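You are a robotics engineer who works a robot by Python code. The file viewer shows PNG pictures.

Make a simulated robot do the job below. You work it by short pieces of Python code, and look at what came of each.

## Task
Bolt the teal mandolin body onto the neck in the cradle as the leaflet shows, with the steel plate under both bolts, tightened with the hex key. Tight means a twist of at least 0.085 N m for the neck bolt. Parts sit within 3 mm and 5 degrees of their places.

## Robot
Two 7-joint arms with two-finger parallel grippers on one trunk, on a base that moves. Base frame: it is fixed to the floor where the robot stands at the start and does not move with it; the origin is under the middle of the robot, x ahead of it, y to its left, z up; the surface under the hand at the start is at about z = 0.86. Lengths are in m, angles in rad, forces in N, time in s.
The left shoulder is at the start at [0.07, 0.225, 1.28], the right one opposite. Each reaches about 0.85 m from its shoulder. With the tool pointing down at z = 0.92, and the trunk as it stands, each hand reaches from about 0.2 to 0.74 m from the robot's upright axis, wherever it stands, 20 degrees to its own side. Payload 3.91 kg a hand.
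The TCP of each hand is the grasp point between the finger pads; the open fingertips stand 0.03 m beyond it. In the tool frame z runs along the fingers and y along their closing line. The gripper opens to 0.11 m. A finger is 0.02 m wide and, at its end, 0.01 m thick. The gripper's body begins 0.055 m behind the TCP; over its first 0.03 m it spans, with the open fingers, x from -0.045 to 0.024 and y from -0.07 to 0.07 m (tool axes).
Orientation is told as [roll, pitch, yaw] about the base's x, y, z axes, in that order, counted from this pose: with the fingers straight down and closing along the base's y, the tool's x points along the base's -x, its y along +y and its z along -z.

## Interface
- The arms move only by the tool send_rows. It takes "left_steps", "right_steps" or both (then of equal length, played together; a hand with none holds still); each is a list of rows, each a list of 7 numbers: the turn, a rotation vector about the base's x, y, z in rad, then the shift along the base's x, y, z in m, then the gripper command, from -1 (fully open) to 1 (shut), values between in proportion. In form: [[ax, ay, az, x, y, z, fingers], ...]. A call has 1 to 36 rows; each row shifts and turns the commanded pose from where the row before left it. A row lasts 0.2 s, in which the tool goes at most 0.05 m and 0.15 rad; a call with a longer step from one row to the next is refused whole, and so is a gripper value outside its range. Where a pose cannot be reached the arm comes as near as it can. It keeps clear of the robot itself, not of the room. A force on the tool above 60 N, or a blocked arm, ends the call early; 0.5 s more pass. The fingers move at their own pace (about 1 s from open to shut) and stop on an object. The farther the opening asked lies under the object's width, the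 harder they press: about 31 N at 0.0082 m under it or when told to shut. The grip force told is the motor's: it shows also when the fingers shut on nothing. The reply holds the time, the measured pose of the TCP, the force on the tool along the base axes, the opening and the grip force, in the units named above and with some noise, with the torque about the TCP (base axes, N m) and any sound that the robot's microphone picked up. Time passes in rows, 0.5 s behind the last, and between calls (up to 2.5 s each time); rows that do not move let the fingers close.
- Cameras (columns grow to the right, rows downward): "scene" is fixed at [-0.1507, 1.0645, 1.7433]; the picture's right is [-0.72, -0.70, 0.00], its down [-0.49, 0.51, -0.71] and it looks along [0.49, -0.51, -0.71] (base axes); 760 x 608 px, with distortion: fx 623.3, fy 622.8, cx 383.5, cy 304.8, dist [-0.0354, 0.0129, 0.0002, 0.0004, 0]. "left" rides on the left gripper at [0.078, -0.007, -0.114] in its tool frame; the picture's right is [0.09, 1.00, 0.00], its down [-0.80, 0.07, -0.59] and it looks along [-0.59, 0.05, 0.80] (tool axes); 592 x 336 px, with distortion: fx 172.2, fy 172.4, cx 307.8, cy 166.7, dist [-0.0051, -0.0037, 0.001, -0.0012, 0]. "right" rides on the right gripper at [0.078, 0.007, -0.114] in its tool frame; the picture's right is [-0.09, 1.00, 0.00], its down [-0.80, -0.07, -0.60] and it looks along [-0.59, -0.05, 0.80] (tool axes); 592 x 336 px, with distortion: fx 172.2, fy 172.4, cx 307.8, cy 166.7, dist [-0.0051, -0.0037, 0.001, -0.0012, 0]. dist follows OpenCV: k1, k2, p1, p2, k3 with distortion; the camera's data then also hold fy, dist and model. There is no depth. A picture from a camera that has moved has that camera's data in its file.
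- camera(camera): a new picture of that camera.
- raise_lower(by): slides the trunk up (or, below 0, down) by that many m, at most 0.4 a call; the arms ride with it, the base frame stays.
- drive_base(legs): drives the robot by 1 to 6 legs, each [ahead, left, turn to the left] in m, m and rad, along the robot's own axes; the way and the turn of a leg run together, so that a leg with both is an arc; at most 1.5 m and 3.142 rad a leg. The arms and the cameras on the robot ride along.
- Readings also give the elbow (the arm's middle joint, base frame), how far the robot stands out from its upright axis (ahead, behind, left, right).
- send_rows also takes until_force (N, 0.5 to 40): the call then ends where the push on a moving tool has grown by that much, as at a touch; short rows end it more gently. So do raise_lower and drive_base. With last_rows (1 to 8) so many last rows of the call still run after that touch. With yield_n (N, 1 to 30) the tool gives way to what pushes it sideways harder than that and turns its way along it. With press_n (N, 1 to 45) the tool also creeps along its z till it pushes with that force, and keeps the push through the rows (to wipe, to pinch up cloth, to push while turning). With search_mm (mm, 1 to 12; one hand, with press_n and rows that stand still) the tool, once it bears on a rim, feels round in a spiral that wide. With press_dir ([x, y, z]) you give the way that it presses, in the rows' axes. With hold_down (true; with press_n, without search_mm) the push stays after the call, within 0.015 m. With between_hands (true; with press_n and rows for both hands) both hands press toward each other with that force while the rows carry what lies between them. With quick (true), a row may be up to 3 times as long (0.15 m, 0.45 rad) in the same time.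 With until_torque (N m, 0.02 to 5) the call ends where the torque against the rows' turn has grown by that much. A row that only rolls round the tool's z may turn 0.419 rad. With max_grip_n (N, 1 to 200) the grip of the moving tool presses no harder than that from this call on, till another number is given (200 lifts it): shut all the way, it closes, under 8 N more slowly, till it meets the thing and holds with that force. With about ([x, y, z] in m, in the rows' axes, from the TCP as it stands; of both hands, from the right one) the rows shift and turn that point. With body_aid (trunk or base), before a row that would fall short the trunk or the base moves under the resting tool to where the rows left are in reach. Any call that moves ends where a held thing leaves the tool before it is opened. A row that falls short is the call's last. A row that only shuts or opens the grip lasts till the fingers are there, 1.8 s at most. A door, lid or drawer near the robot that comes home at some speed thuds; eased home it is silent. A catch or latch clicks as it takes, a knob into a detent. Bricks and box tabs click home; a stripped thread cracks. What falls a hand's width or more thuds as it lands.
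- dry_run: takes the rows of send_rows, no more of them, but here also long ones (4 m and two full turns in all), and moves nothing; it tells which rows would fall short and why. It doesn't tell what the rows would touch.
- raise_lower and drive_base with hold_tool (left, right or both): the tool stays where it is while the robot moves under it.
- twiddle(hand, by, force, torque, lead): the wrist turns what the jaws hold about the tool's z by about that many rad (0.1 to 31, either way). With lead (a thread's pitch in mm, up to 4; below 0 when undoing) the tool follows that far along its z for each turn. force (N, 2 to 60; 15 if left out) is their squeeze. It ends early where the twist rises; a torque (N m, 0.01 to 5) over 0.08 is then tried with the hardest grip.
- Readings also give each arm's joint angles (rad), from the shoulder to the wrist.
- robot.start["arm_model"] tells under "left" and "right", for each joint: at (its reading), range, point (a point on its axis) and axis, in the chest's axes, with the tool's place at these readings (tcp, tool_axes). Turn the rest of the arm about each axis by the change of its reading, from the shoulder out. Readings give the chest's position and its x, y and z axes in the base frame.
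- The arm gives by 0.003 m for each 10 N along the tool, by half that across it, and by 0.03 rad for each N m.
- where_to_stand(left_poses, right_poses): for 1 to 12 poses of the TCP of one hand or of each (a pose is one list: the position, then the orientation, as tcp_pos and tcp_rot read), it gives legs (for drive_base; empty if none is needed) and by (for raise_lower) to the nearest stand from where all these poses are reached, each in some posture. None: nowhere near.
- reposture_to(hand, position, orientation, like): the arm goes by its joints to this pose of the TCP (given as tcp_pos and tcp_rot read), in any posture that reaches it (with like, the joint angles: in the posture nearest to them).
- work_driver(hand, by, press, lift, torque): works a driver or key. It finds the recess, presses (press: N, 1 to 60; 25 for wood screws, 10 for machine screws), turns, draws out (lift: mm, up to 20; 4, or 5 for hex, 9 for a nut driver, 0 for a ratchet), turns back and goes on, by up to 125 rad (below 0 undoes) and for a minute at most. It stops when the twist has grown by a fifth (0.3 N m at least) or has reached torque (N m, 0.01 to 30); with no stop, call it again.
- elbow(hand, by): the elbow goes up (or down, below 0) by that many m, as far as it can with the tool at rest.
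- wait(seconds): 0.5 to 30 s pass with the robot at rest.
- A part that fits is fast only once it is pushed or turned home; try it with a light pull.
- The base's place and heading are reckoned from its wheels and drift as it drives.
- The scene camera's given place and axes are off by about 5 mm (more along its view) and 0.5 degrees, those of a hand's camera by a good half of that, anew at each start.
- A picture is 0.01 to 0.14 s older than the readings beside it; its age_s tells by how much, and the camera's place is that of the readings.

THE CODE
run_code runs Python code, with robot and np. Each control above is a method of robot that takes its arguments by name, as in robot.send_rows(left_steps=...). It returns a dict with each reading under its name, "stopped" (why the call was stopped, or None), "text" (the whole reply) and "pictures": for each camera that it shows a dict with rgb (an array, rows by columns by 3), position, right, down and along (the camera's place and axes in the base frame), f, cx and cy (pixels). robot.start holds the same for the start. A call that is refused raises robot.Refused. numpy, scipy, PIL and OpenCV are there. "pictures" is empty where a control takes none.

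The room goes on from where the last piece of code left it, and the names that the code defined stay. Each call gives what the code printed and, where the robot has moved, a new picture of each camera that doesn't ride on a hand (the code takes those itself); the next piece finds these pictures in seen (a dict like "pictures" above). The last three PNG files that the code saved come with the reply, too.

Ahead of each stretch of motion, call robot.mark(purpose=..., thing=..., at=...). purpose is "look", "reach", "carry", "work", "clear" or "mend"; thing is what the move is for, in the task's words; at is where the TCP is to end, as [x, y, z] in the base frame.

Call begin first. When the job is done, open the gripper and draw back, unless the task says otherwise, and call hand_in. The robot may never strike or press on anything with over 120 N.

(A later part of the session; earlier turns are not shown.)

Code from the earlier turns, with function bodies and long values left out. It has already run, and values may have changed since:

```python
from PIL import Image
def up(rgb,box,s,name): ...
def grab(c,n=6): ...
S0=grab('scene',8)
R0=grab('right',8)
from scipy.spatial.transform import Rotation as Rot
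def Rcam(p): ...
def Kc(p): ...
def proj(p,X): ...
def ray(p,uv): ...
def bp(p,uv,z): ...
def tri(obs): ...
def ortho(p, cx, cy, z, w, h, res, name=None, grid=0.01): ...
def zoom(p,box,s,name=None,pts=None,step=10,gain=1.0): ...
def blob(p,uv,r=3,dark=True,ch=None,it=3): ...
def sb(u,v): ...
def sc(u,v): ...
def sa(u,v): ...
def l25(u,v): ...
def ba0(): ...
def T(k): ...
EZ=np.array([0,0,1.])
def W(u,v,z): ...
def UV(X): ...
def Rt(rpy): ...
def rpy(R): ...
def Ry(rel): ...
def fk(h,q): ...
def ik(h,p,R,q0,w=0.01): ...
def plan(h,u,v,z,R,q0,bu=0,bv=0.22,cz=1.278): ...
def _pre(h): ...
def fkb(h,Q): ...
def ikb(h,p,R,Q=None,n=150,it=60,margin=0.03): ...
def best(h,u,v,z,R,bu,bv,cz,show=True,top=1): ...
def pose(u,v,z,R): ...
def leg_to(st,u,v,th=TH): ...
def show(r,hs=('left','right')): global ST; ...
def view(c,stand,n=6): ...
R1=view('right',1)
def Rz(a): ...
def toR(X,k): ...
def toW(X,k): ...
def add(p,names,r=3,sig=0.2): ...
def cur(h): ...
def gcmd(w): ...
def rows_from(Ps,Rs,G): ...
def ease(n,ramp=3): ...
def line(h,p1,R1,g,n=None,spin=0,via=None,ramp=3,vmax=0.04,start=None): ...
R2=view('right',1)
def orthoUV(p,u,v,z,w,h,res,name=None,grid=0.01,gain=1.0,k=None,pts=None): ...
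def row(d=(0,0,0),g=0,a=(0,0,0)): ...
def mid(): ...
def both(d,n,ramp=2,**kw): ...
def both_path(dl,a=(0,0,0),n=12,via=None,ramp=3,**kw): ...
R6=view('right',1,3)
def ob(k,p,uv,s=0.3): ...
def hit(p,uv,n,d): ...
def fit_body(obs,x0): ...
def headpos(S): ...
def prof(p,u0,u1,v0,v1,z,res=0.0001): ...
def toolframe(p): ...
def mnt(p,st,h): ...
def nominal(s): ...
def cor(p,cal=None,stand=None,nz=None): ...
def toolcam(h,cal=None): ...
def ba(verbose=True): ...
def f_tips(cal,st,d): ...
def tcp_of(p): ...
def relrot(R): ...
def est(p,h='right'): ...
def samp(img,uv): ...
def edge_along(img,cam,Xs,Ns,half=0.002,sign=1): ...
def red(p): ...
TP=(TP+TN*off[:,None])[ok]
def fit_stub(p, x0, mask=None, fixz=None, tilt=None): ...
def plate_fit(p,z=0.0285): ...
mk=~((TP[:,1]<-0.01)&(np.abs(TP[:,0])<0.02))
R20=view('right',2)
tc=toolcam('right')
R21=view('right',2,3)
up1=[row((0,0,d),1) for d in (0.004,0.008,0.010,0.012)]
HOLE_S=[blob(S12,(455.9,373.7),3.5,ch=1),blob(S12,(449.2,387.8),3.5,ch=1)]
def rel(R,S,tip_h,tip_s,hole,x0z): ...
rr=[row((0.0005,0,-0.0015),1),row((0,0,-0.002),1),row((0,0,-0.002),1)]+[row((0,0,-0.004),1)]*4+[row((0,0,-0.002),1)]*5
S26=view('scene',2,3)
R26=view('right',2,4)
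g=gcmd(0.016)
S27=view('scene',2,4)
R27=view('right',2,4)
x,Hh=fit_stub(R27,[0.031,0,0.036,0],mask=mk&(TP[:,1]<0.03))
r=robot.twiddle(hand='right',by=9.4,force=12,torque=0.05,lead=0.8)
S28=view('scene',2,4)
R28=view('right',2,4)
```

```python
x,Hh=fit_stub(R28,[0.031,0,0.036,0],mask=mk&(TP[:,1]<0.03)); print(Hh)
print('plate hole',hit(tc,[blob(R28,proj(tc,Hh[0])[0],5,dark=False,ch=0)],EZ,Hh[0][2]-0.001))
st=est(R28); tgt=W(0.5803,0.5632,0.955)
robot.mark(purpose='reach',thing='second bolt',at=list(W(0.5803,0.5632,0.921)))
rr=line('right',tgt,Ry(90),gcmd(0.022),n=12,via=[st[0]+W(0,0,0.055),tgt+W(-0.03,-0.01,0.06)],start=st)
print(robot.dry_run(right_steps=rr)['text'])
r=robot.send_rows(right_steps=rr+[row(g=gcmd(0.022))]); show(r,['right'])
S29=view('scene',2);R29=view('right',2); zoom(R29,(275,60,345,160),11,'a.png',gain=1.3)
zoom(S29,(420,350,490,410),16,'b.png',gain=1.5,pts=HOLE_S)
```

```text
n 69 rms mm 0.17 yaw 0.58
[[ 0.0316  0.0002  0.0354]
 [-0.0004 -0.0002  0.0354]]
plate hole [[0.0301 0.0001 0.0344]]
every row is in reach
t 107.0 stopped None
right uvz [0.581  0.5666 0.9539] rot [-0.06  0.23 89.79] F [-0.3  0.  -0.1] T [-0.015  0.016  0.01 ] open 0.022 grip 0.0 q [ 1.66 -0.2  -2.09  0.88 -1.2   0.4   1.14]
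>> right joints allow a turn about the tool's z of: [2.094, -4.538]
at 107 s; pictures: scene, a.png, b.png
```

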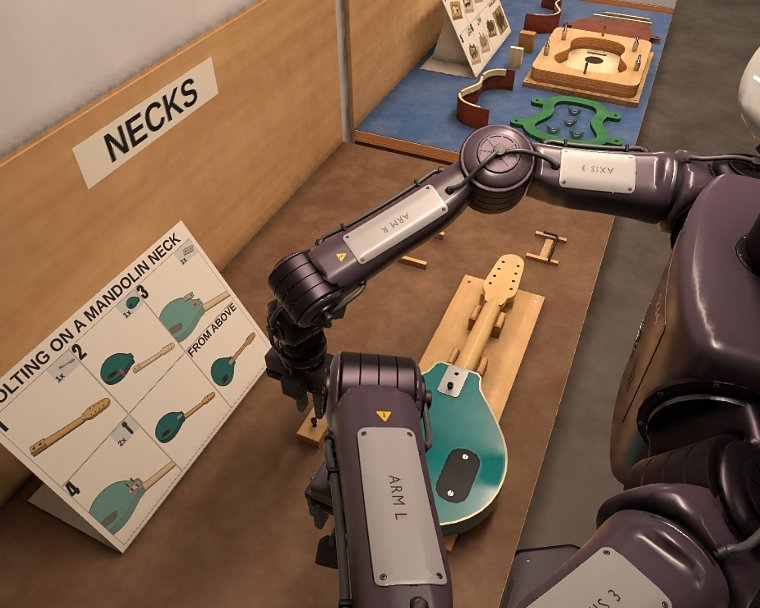

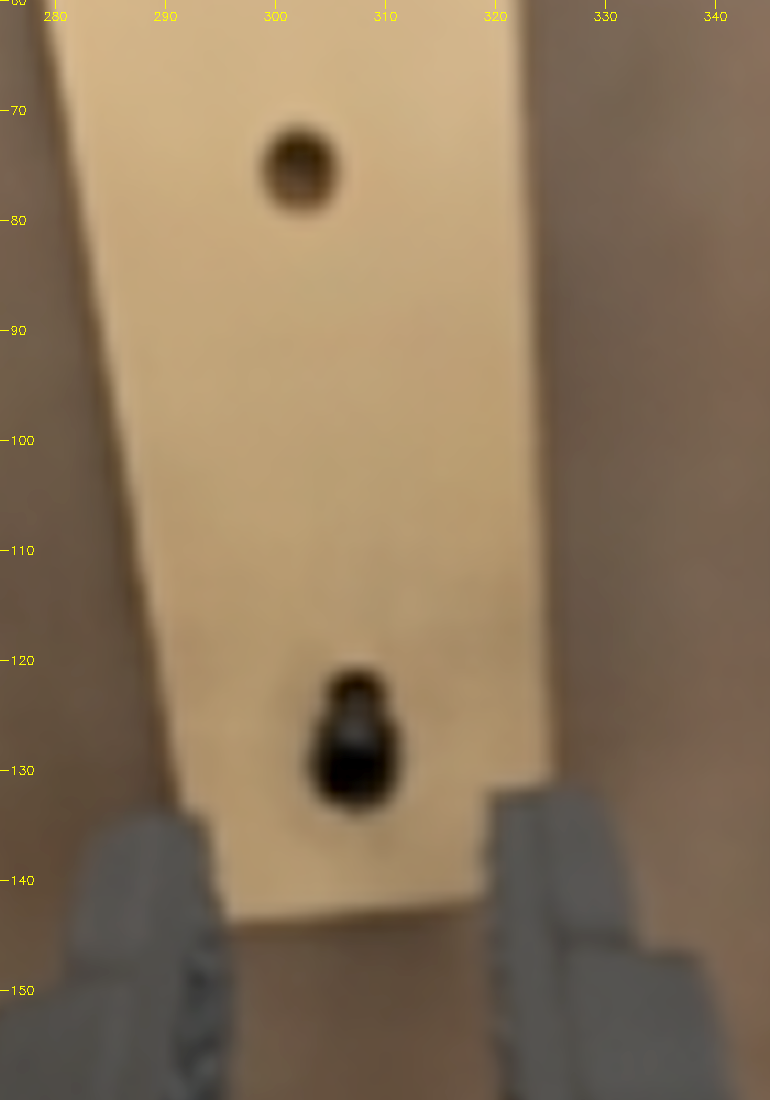

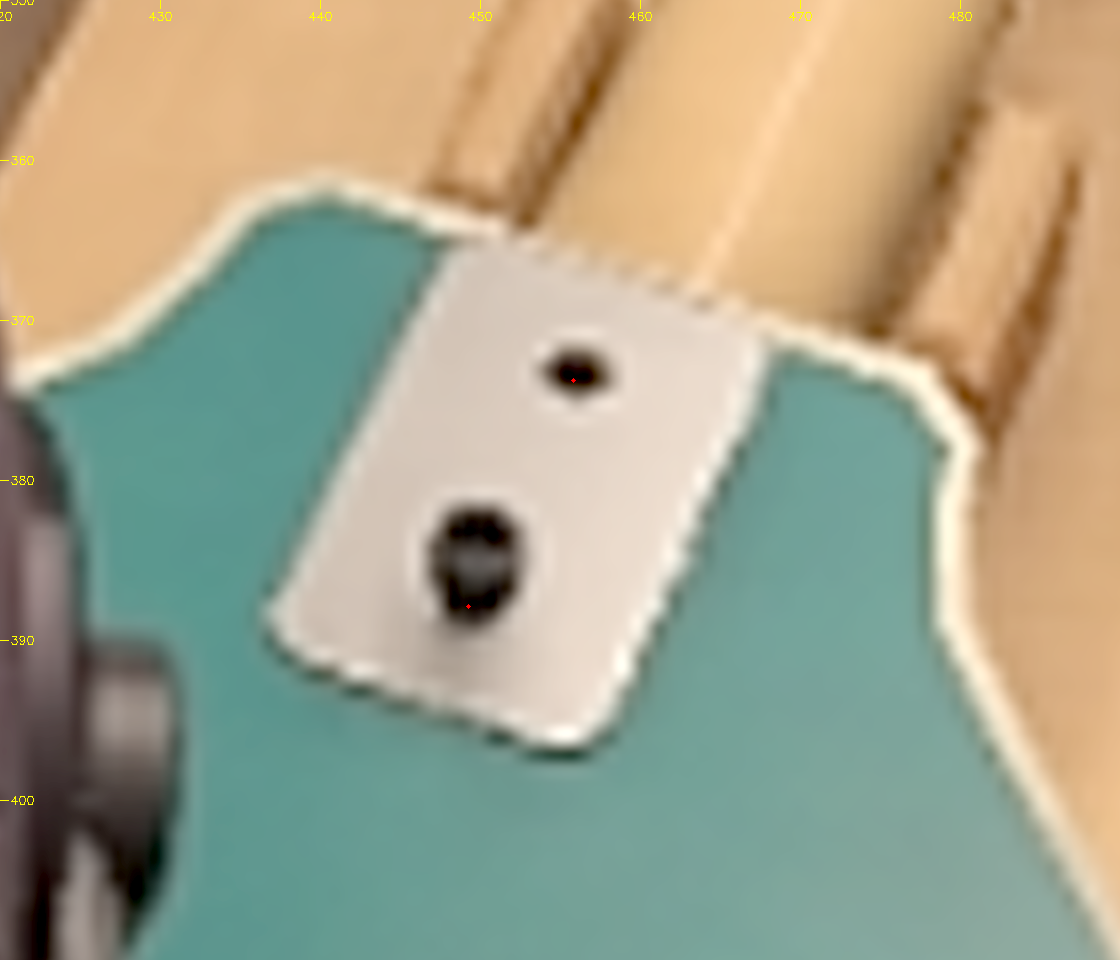

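```python
R29=view('right',2)
def headfit(R):
    g=R['rgb'].astype(float)[:,:,0]; bg=np.median(g[110:118,300:314]); t=np.linspace(115,140,251); p_=samp(g,np.c_[np.full(251,307.2),t]); k=p_<bg*0.55
    v1=t[k].max(); v0=t[k].min(); u=np.linspace(298,316,181); q=samp(g,np.c_[u,np.full(181,v1-4)]); return u[q<bg*0.55].mean(),v0,v1
a=headfit(R20); b=headfit(R29); print(a,b)
for z in (0.072,0.073,0.074,0.075):
    X=hit(tc,[(302.3,75.5),(b[0]+0.2,b[1]+124.1-a[1])],EZ,z); print(z,X[:,:2].ravel(),np.linalg.norm(X[0]-X[1]))
X=hit(tc,[(b[0],b[2]+130.5-a[2])],EZ,0.0568)[0]; print(X)
d=UV(Ry(90)@X); g=gcmd(0.022); s_=np.diff(ease(4,2))
r=robot.send_rows(right_steps=[row((d[0]*k,d[1]*k,-0.0325*k),g) for k in s_]+[row(g=g)]); show(r,['right'])
R30=view('right',2,3)
Image.fromarray(np.hstack([zoom(R21,(280,115,335,175),11,gain=1.6),zoom(R30,(280,115,335,175),11,gain=1.6)])).save('a.png')
```

```text
(np.float64(306.9), np.float64(121.7), np.float64(134.5)) (np.float64(307.1), np.float64(120.9), np.float64(133.9))
0.072 [ 0.0506 -0.0003  0.0016  0.0002] 0.04900278447647766
0.073 [ 0.0504 -0.0004  0.0012  0.0002] 0.04926485922429198
0.074 [ 0.0503 -0.0004  0.0008  0.0002] 0.04952693397210631
0.075 [ 0.0501 -0.0005  0.0004  0.0001] 0.049789008719920654
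[ 0.0004 -0.      0.0568]
t 108.1 stopped None
right uvz [0.5812 0.5634 0.9203] rot [-0.06  0.17 89.91] F [-0.1  0.  -0.1] T [ 0.019 -0.007  0.   ] open 0.022 grip 0.1 q [ 1.59 -0.22 -2.12  0.81 -1.16  0.38  1.12]
>> right joints allow a turn about the tool's z of: [2.269, -4.538]
at 108 s; pictures: scene, a.png
```

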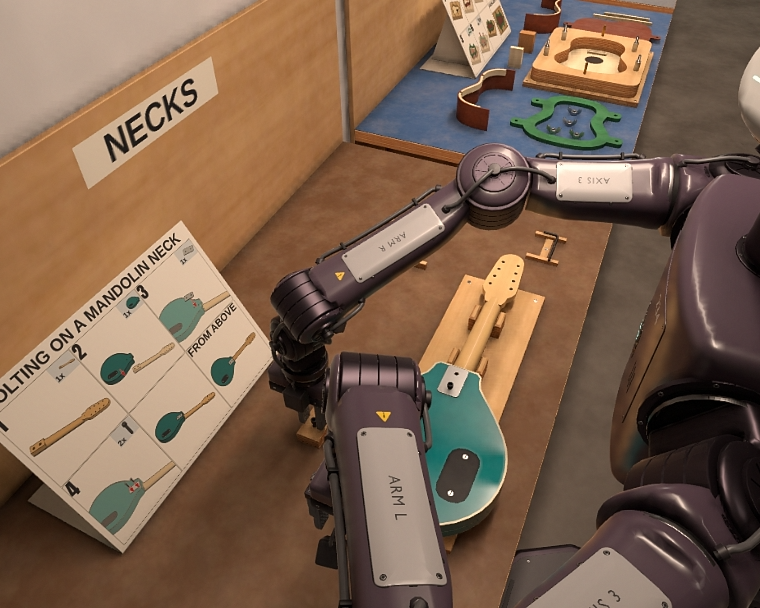

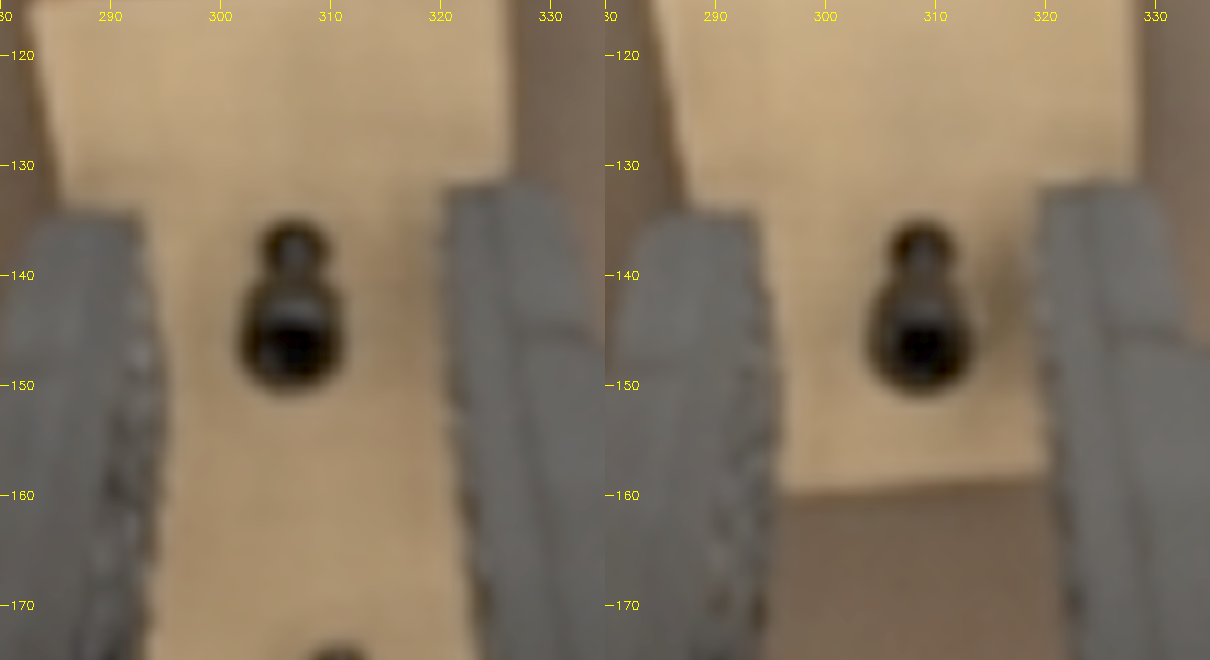

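```python
r=robot.send_rows(right_steps=[row((-0.001,0.0002,0),g),row(g=1)],max_grip_n=18); show(r,['right'])
assert 0.007<r['right_opening']<0.011
R31=view('right',2,2); st=est(R31); tgt=W(0.3922,0.4118,1.005)
robot.mark(purpose='carry',thing='second bolt',at=list(W(0.3922,0.4118,0.975)))
p1=st[0]+W(0,0,0.034)
rr=up1+line('right',tgt,Ry(90),1,n=13,via=[p1+W(0,0,0.08),tgt+W(0.03,0.0,0.04)],start=(p1,st[1]))+[row(g=1)]
r=robot.send_rows(right_steps=rr); show(r,['right'])
```

```text
t 109.2 stopped None
right uvz [0.5811 0.5638 0.9215] rot [-0.29  0.17 89.91] F [1.  0.8 0.4] T [-0.016 -0.015  0.01 ] open 0.0095 grip 17.4 q [ 1.59 -0.22 -2.12  0.83 -1.16  0.37  1.13]
>> right joints allow a turn about the tool's z of: [2.269, -4.538]
t 113.3 stopped None
right uvz [0.3913 0.4117 1.0038] rot [ 0.34 -0.17 89.74] F [ 0.  -0.4  0.7] T [ 0.011  0.028 -0.03 ] open 0.0091 grip 17.0 q [ 1.89  0.56 -1.97  2.15 -1.23  0.11  1.57]
>> right joints allow a turn about the tool's z of: [1.396, -4.712]
at 113 s; pictures: scene
```

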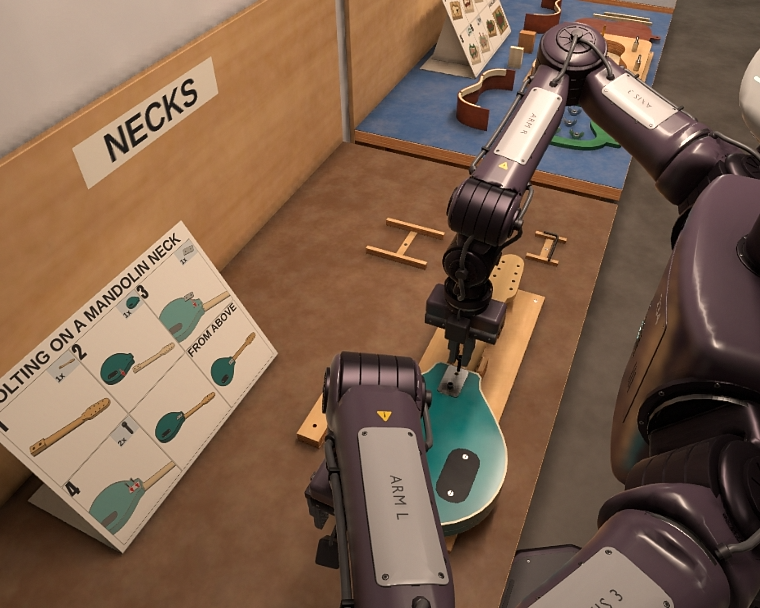

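```python
S32=view('scene',2);R32=view('right',2); zoom(R32,(275,105,345,175),14,'a.png',gain=1.5)
zoom(S32,(433,345,478,395),20,'b.png',gain=1.5,pts=HOLE_S)
x,Hh=fit_stub(R32,[0.0,0,0.065,0],mask=mk&(TP[:,1]<0.03)); print(Hh)
```

```text
n 69 rms mm 0.14 yaw -0.53
[[-0.0016 -0.0021  0.0638]
 [-0.0336 -0.0018  0.0638]]
at 113 s; pictures: a.png, b.png
```

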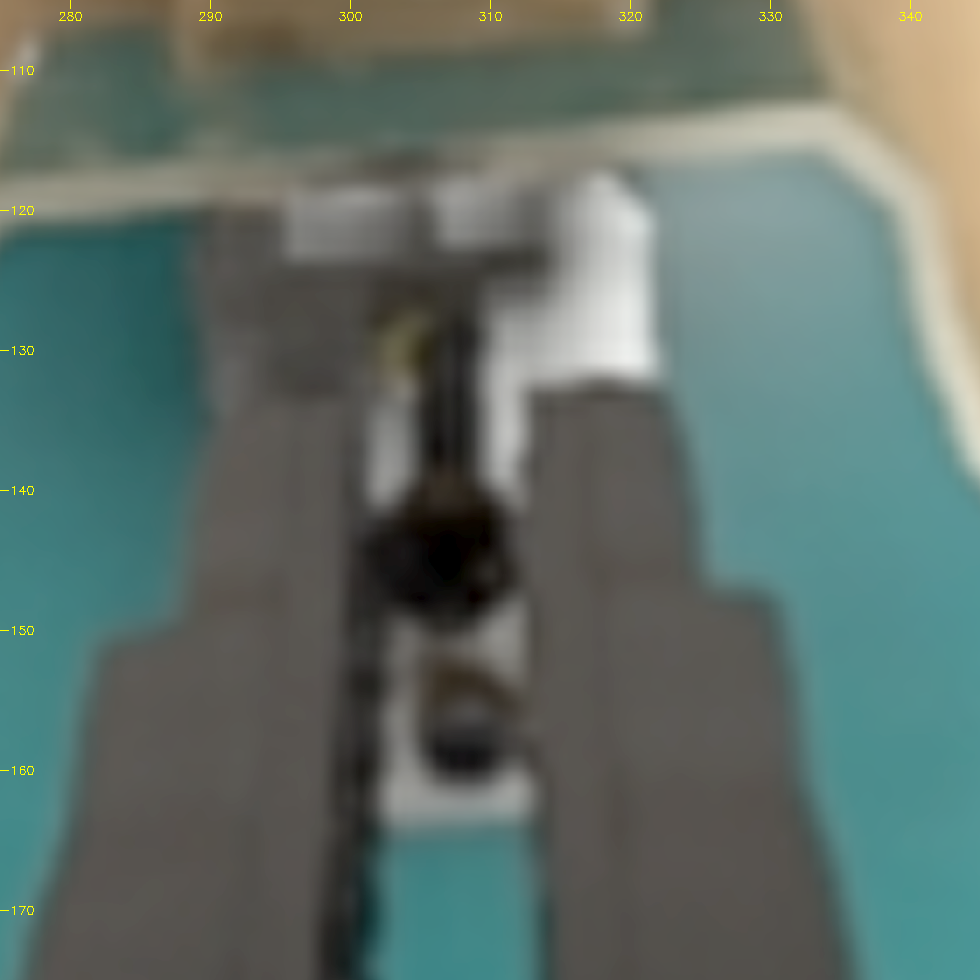

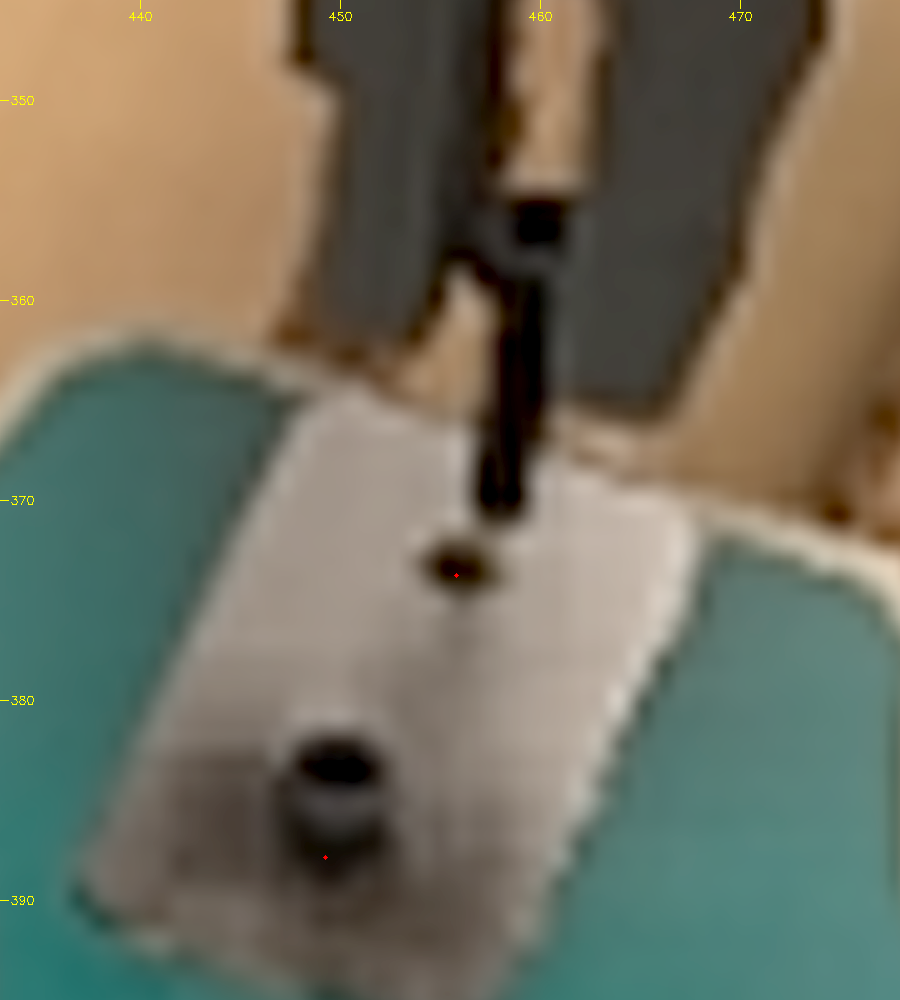

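```python
tip,Hh,d=rel(R32,S32,(306.9,129.2),(458.0,370.0),0,0.064)
hd,_,_=rel(R32,S32,(307.0,145.2),(459.8,356.4),0,0.064)
r=robot.send_rows(right_steps=[row((d[0]-0.0002,d[1]-0.0002,-0.002),1),row(g=1),row(g=1)]); show(r,['right'])
S33=view('scene',2,4);R33=view('right',2,4); zoom(R33,(275,105,345,175),14,'a.png',gain=1.5)
zoom(S33,(433,345,478,395),20,'b.png',gain=1.5,pts=HOLE_S)
x,Hh=fit_stub(R33,[0.0,0,0.062,0],mask=mk&(TP[:,1]<0.03)); print(Hh); print('move',UV(Ry(90)@(Hh[0]-tip)))
```

```text
n 69 rms mm 0.14 yaw -0.53
res [ 0.2111 -0.0489 -0.2624 -0.0759] tip [ 0.0014 -0.0001  0.0565] hole [-0.0016 -0.0021  0.0638]
move uvz [ 0.002   0.0029 -0.0074]
n 69 rms mm 0.14 yaw -0.53
res [ 0.1502 -0.0345 -0.2128 -0.0663] tip [0.0012 0.0001 0.0222] hole [-0.0016 -0.0021  0.0638]
move uvz [ 0.0022  0.0027 -0.0416]
t 113.9 stopped None
right uvz [0.3923 0.4134 1.0044] rot [ 0.34 -0.06 89.74] F [-0.6 -0.1  0. ] T [-0.011 -0.028 -0.01 ] open 0.0091 grip 17.0 q [ 1.89  0.55 -1.97  2.14 -1.23  0.11  1.57]
>> right joints allow a turn about the tool's z of: [1.396, -4.712]
n 69 rms mm 0.16 yaw -0.45
[[ 0.0015  0.      0.0631]
 [-0.0305  0.0003  0.0631]]
move [-0.0001 -0.0001 -0.0066]
at 114 s; pictures: scene, a.png, b.png
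```

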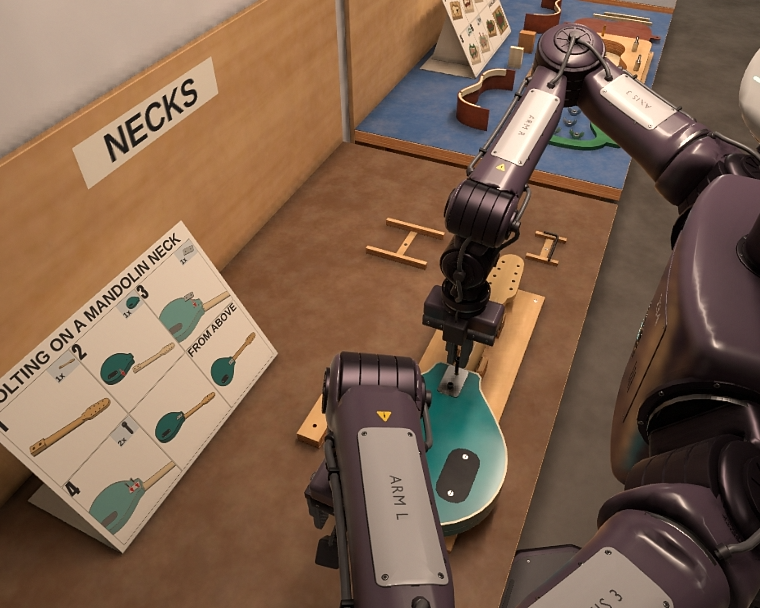

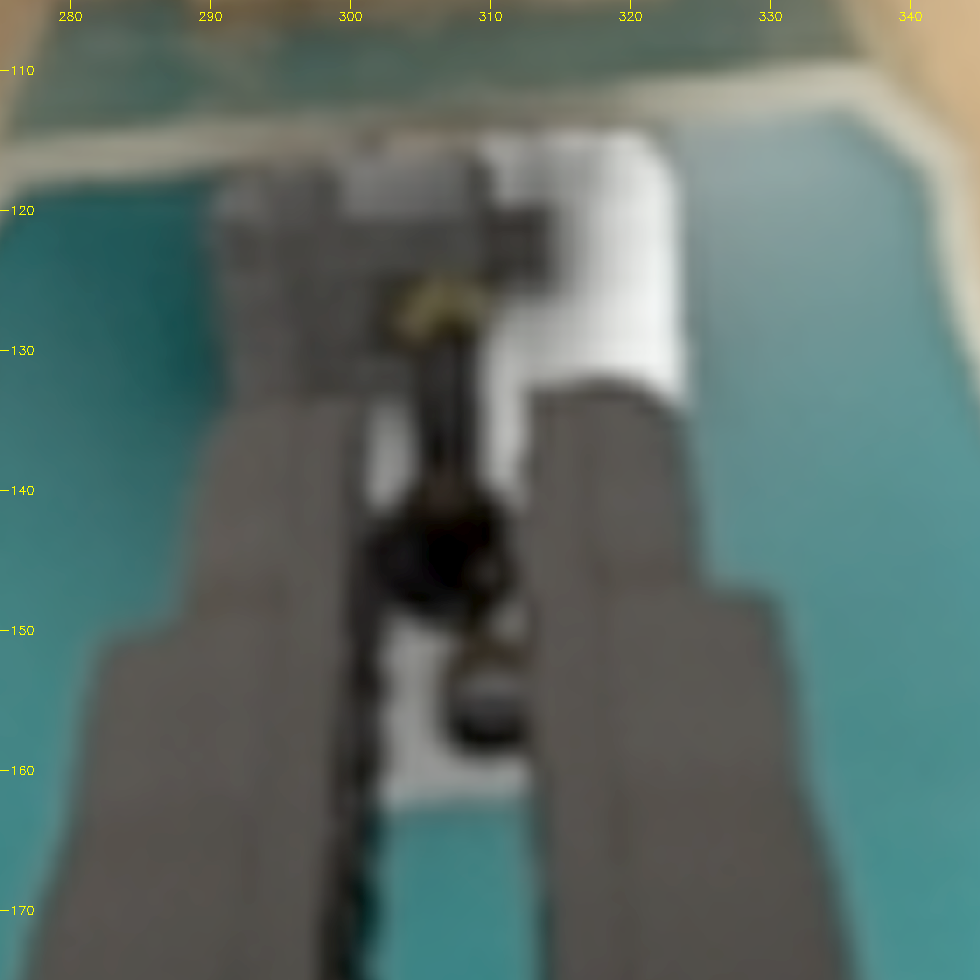

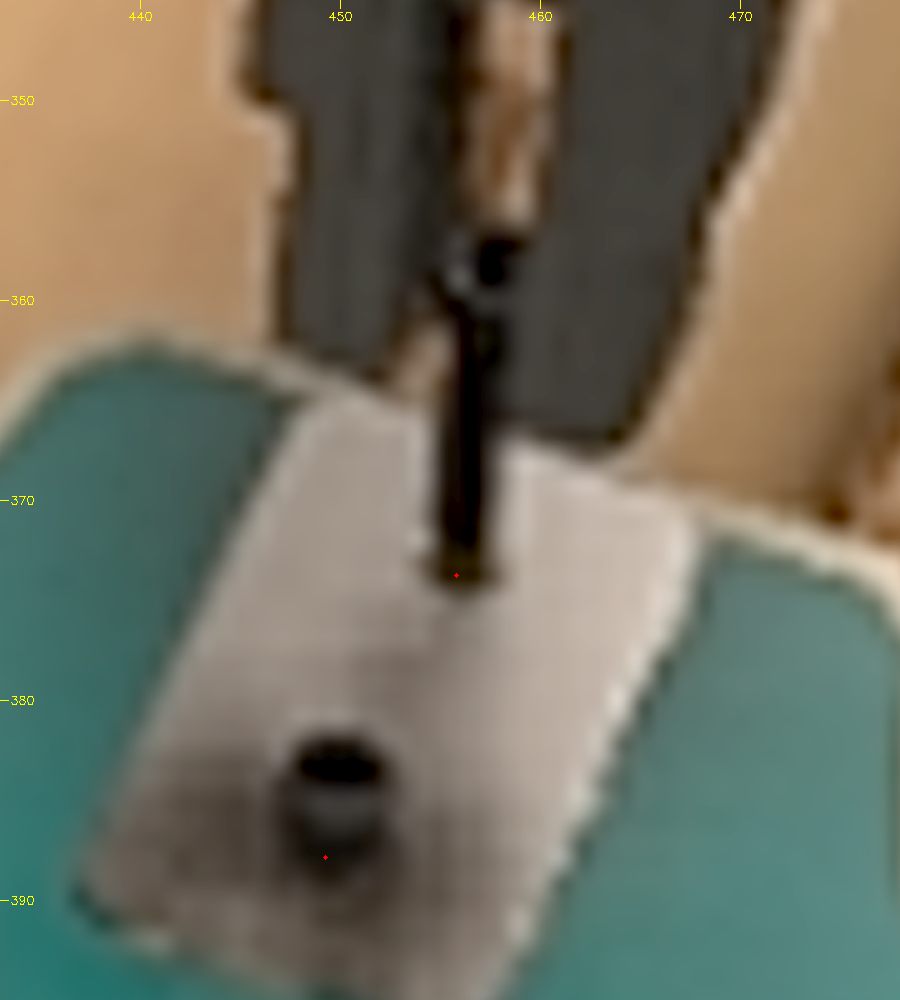

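```python
rr=[row((0,0,-0.002),1)]*4+[row((0,0,-0.004),1)]*4+[row((0,0,-0.002),1)]*5
r=robot.send_rows(right_steps=rr,until_force=4); show(r,['right'])
S34=view('scene',2,3);R34=view('right',2,4); zoom(R34,(275,105,345,185),12,'a.png',gain=1.5)
x,Hh=fit_stub(R34,[0.001,0,0.063-(1.003-cur('right')[0][2]),0],mask=mk&(TP[:,1]<0.02)); print(Hh)
zoom(S34,(433,345,478,395),20,'b.png',gain=1.5,pts=HOLE_S)
```

```text
t 116.8 stopped stopped in row 12 (right hand): the force on the tool changed by as much as was asked; the commanded pose now lies on the row's line, as far along as the tool got
right uvz [0.3916 0.4134 0.9762] rot [ 0.34 -0.06 89.74] F [-0.4  0.5 -1.2] T [-0.032  0.001  0.01 ] open 0.0091 grip 17.1 q [ 1.82  0.53 -2.    2.11 -1.2   0.04  1.55]
>> right joints allow a turn about the tool's z of: [1.396, -4.712]
>> stopped in row 12 (right hand): the force on the tool changed by as much as was asked; the commanded pose now lies on the row's line, as far along as the tool got
n 51 rms mm 0.15 yaw -0.38
[[ 0.001  -0.0001  0.0349]
 [-0.031   0.0001  0.0349]]
at 117 s; pictures: scene, a.png, b.png
```

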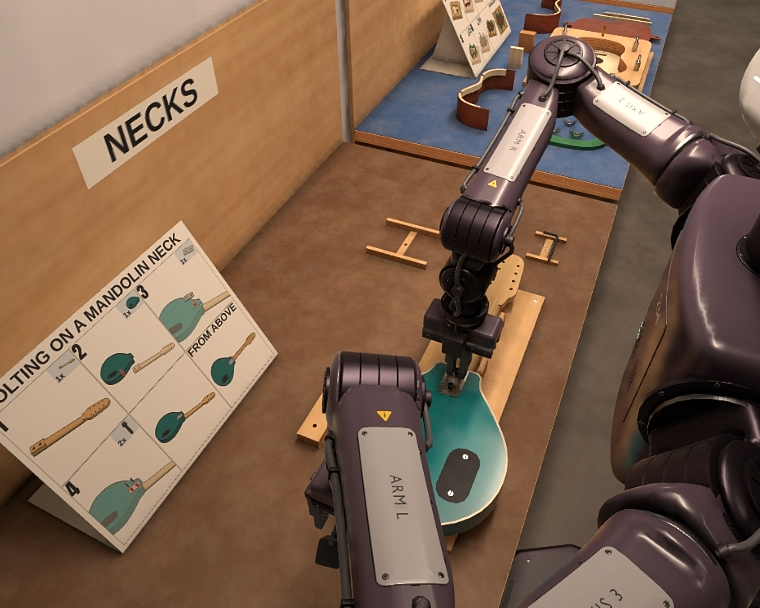

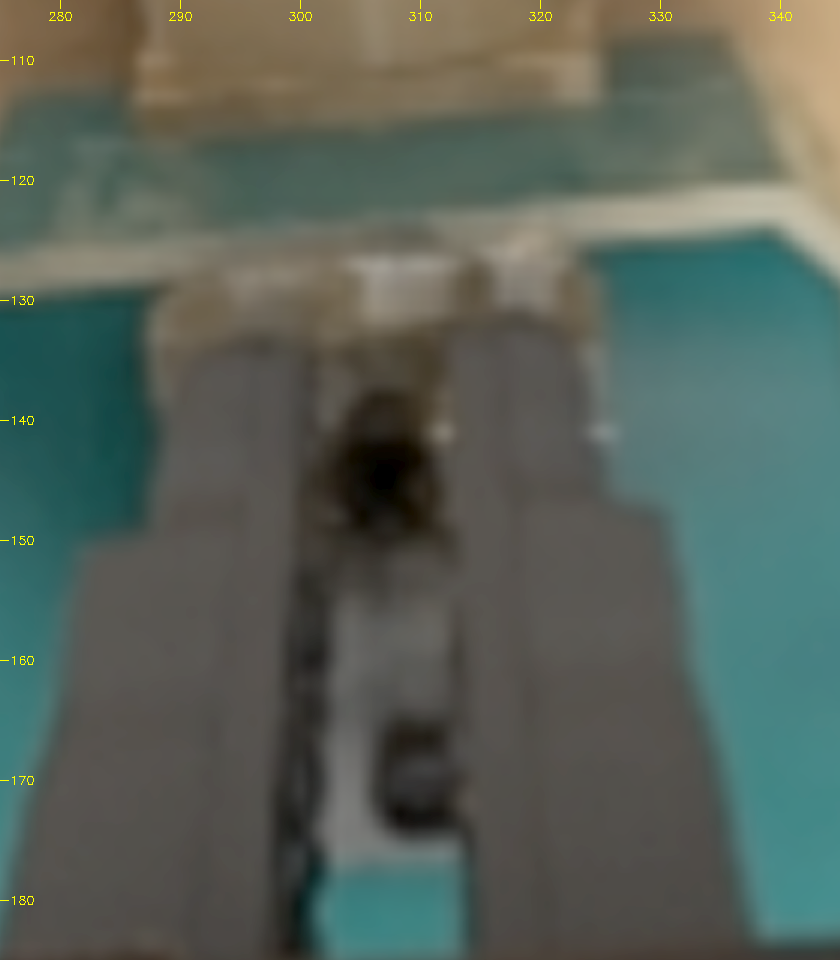

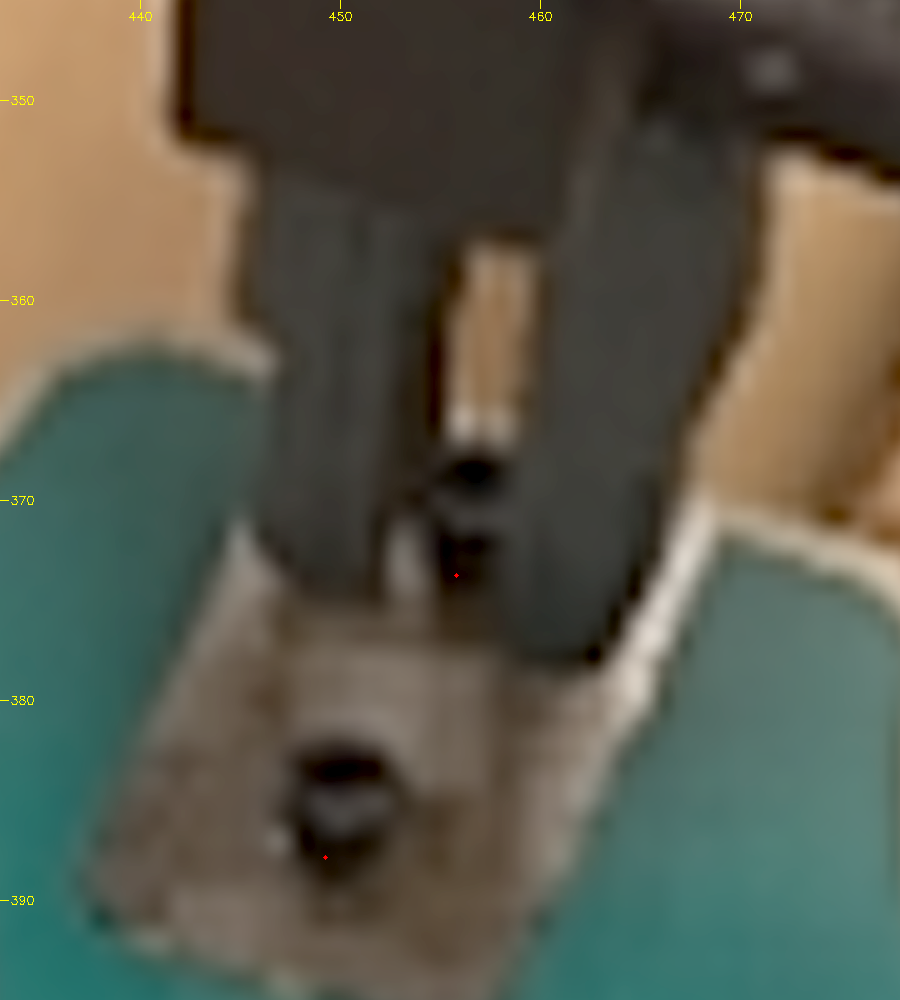

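```python
robot.mark(purpose='work',thing='second bolt',at=list(W(0.392,0.412,0.976)))
g=gcmd(0.016)
r=robot.send_rows(right_steps=[row(g=g),row((0,-0.001,0.0005),g)]); show(r,['right'])
S35=view('scene',2,4)
r=robot.twiddle(hand='right',by=7.0,force=12,torque=0.05,lead=0.8); show(r,['right'])
S36=view('scene',2,4);R36=view('right',2,4)
Image.fromarray(np.hstack([zoom(S,(433,350,478,395),15,gain=1.5,pts=HOLE_S) for S in (S35,S36)])).save('b.png')
zoom(R6,(285,20,370,130),10,'a.png',gain=1.3)
```

```text
t 118.1 stopped None
right uvz [0.3927 0.4119 0.9749] rot [ 0.34 -0.06 89.74] F [-0.2 -0.2  0.9] T [ 0.03  -0.033  0.   ] open 0.0161 grip 0.0 q [ 1.83  0.54 -2.    2.11 -1.2   0.04  1.54]
>> right joints allow a turn about the tool's z of: [1.396, -4.712]
t 143.6 stopped None
right uvz [0.3918 0.4114 0.9753] rot [-0.06  0.23 49.06] F [ 0.7 -0.2  0.3] T [-0.004 -0.009 -0.01 ] open 0.016 grip 0.2 q [ 1.52  0.6  -1.68  2.08 -1.47 -0.11  2.19]
>> fingers rolled: 6.999
>> strokes: 3
at 144 s; pictures: scene, b.png, a.png
```

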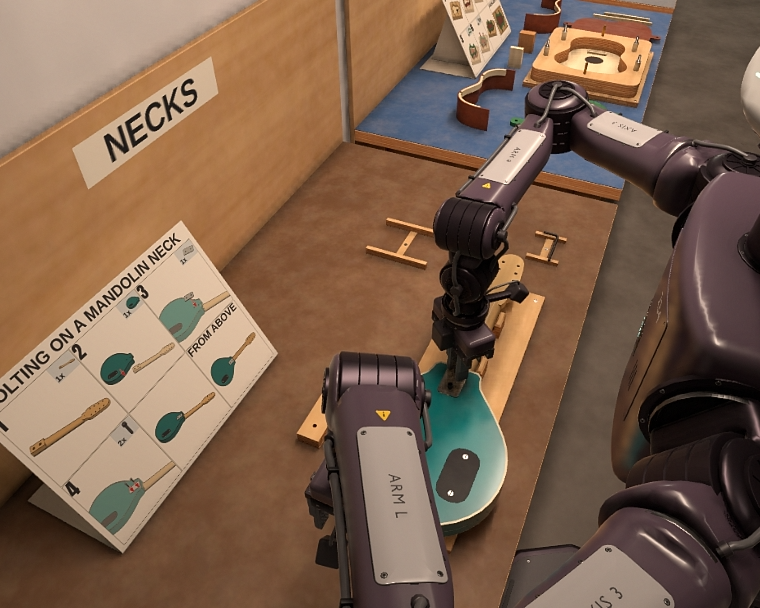

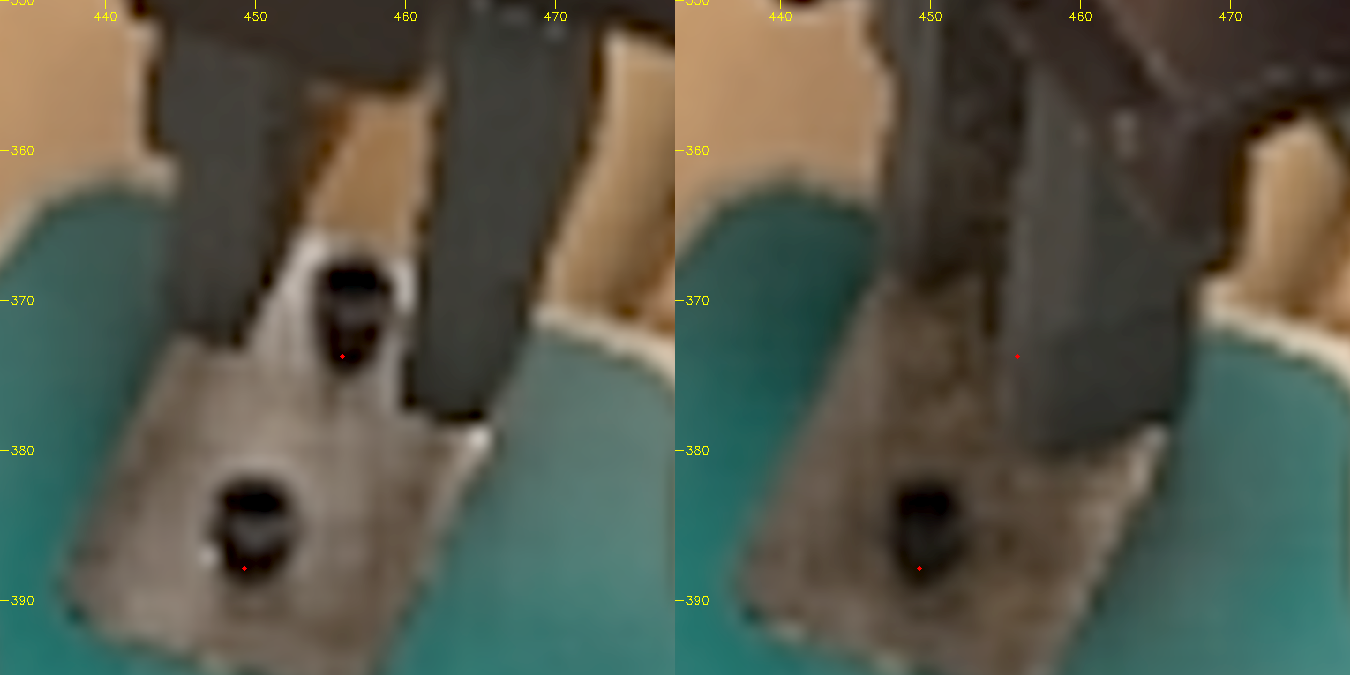

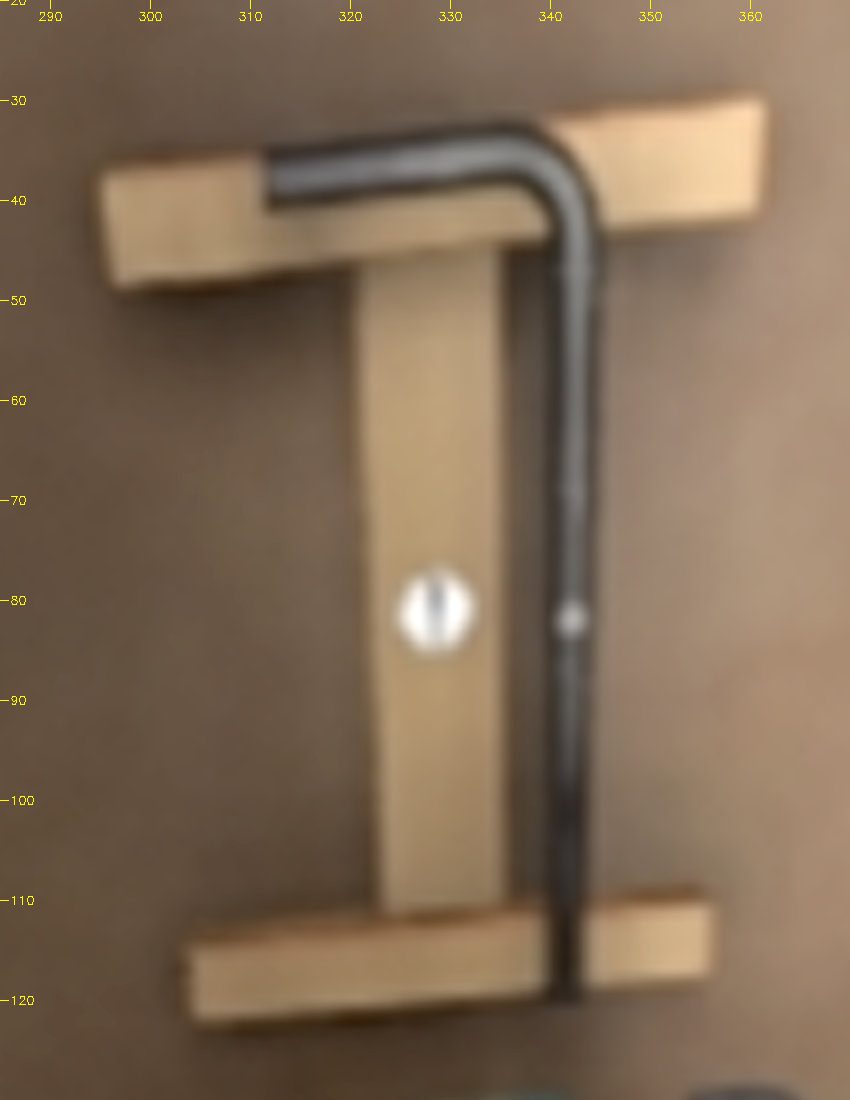

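```python
kt=tri([(cor(R6),(341.6,120.2)),(cor(R2),l25(1246,361)),(cor(S0),sb(1095,455)),(cor(R0),(309,12.3)),(cor(R1),l25(550,75))]); print(kt)
ks=tri([(cor(R6),(311.4,38.0)),(cor(R2),l25(1270,214)),(cor(S0),sb(1071,312)),(cor(R0),(275,57))]); print(ks)
zk=(kt[0][2]+ks[0][2])/2
KEY0=bp(cor(R6),[(341.6,120.2),(342.7,50),(311.4,38.0),(330,36.2)],zk); print(np.array([UV(toR(x,2)) for x in KEY0]))
def Rh(phi):
    h=W(np.cos(np.radians(phi)),np.sin(np.radians(phi)),0); return np.c_[EZ,np.cross(h,EZ),h]
cz=ST['chest position'][2]; print(cz)
for pos in [(0.42,0.48,1.03),(0.47,0.50,1.04),(0.40,0.45,1.05)]:
    for phi in (30,60,90):
        print(phi,end=''); best('right',*pos,Rh(phi),0.018,0.503,cz); print('  ',end='');best('left',pos[0],pos[1],round(pos[2]+0.1,3),Ry(phi+90),0.018,0.503,cz)
```

```text
(array([0.3157, 0.0974, 0.8717]), [array([ 0.1, -0. ]), array([-1.5,  0.2]), array([-0.1, -0.4]), array([-0.2, -0.6]), array([-0.3, -0.5])])
(array([0.3789, 0.023 , 0.8712]), [array([ 0. , -0.3]), array([0.2, 0.1]), array([-0.4,  0.1]), array([-0.2, -0.3])])
[[ 0.3318 -0.0139  0.8715]
 [ 0.3325 -0.0922  0.8715]
 [ 0.3653 -0.1054  0.8715]
 [ 0.3459 -0.1053  0.8715]]
1.2876
30   right (0.42, 0.48, 1.03) [ 0.49  0.83 -1.7   2.2   1.05 -0.24 -2.75] mg 0.31 elb [0.18 0.07 1.09]
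     left (0.42, 0.48, 1.13) [ 2.38  0.1  -2.08  1.86 -0.94  0.66 -0.85] mg 0.49 elb [0.3  0.74 1.5 ]
60   right (0.42, 0.48, 1.03) [-0.36  0.09  0.04  2.1  -1.05 -0.   -2.94] mg 0.42 elb [-0.    0.25  1.  ]
     left (0.42, 0.48, 1.13) [ 2.34  0.11 -2.04  1.85 -0.99  0.64 -0.35] mg 0.47 elb [0.3  0.74 1.49]
90   right (0.42, 0.48, 1.03) [ 0.27  0.81 -0.65  1.86 -0.74  0.61 -2.59] mg 0.66 elb [0.16 0.07 1.08]
     left (0.42, 0.48, 1.13) [ 2.44  0.07 -2.14  1.87 -0.84  0.69  0.24] mg 0.43 elb [0.29 0.73 1.51]
30   right (0.47, 0.5, 1.04) [ 0.74  0.74 -1.8   2.09  1.03 -0.39 -2.59] mg 0.42 elb [0.24 0.09 1.11]
     left (0.47, 0.5, 1.14) [ 2.34  0.11 -2.12  1.71 -1.02  0.7  -1.04] mg 0.44 elb [0.31 0.74 1.49]
60   right (0.47, 0.5, 1.04) [-0.17  0.15 -0.08  1.99 -0.93 -0.03 -2.87] mg 0.53 elb [0.05 0.23 0.99]
     left (0.47, 0.5, 1.14) [ 2.33  0.11 -2.12  1.71 -1.02  0.69 -0.52] mg 0.44 elb [0.31 0.74 1.49]
90   right (0.47, 0.5, 1.04) [ 0.52  0.76 -0.85  1.72 -0.65  0.65 -2.5 ] mg 0.80 elb [0.21 0.08 1.1 ]
     left (0.47, 0.5, 1.14) [ 2.36  0.1  -2.15  1.71 -0.98  0.71  0.02] mg 0.42 elb [0.3  0.74 1.49]
30   right (0.4, 0.45, 1.05) [ 0.71  0.93 -2.    2.32  1.21 -0.24 -2.73] mg 0.19 elb [0.21 0.05 1.14]
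     left (0.4, 0.45, 1.15) [ 2.39  0.05 -1.98  1.83 -0.99  0.7  -0.8 ] mg 0.45 elb [0.29 0.72 1.5 ]
60   right (0.4, 0.45, 1.05) [-0.42  0.08  0.17  2.2  -1.15  0.04 -2.87] mg 0.31 elb [-0.02  0.25  1.01]
     left (0.4, 0.45, 1.15) [ 2.4   0.04 -1.99  1.83 -0.97  0.71 -0.27] mg 0.44 elb [0.29 0.72 1.51]
90   right (0.4, 0.45, 1.05) [ 0.17  0.94 -0.56  1.98 -0.69  0.67 -2.53] mg 0.54 elb [0.13 0.04 1.11]
     left (0.4, 0.45, 1.15) [ 2.37  0.05 -1.96  1.82 -1.03  0.69  0.24] mg 0.44 elb [0.3  0.72 1.5 ]
at 144 s; pictures: none, as the robot has not moved
```

```python
st=est(R36); tgt=W(0.332,-0.045,0.94)
rr=line('right',tgt,Ry(90.5),gcmd(0.016),n=20,via=[st[0]+W(0,0,0.07),st[0]+W(0,-0.05,0.05),tgt+W(0,0.02,0.09)],start=st,ramp=5)
for q in rr[6:]: q[6]=gcmd(0.022)
A=np.array(rr); print(np.linalg.norm(A[:,3:6],axis=1).max()); print(UV(st[0]+np.cumsum(A[:,3:6],0))[:6])
def hand_path(p0,p1,n,via,y0,y1,t0,t1,g,ramp=3):
    C=[p0]+via+[p1]; s=ease(n,ramp); Ps=[];Rs=[]
    for t in s:
        Q=np.array(C)
        while len(Q)>1: Q=Q[:-1]*(1-t)+Q[1:]*t
        Ps.append(Q[0]); Rs.append(Ry(y0+(y1-y0)*t)@Rot.from_rotvec([0,np.radians(t0+(t1-t0)*t),0]).as_matrix())
    return rows_from(Ps,Rs,[g]*n),Rs
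_,Rs=hand_path(tgt,tgt,5,[],90,270,0,-90,1); print(np.round(Rs[-1]-Rh(90),2)); _,Rs=hand_path(tgt,tgt,5,[],90,270,0,90,1); print(np.round(Rs[-1]-Rh(90),2))
print(robot.dry_run(right_steps=rr)['text'])
```

```text
0.050649921436331666
[[0.3919 0.4122 0.9783]
 [0.3919 0.4119 0.9838]
 [0.3919 0.4107 0.9918]
 [0.3916 0.4071 1.0011]
 [0.3909 0.3985 1.0103]
 [0.3893 0.3832 1.0175]]
[[-0.    0.    0.7 ]
 [ 0.   -0.   -1.87]
 [-2.    0.   -0.  ]]
[[-0.  0.  0.]
 [ 0. -0.  0.]
 [ 0.  0. -0.]]
right hand would fall short: row 13, 14, 15, 16, 17, 18, 19, 20 (row 13: joint 3, 5 at its end (1 is at the shoulder); short by 0.05 m and 0.035 rad; another posture of the arm reaches the last pose; with body_aid the robot looks for a place from which the rows are in reach)
at 144 s; pictures: scene
```

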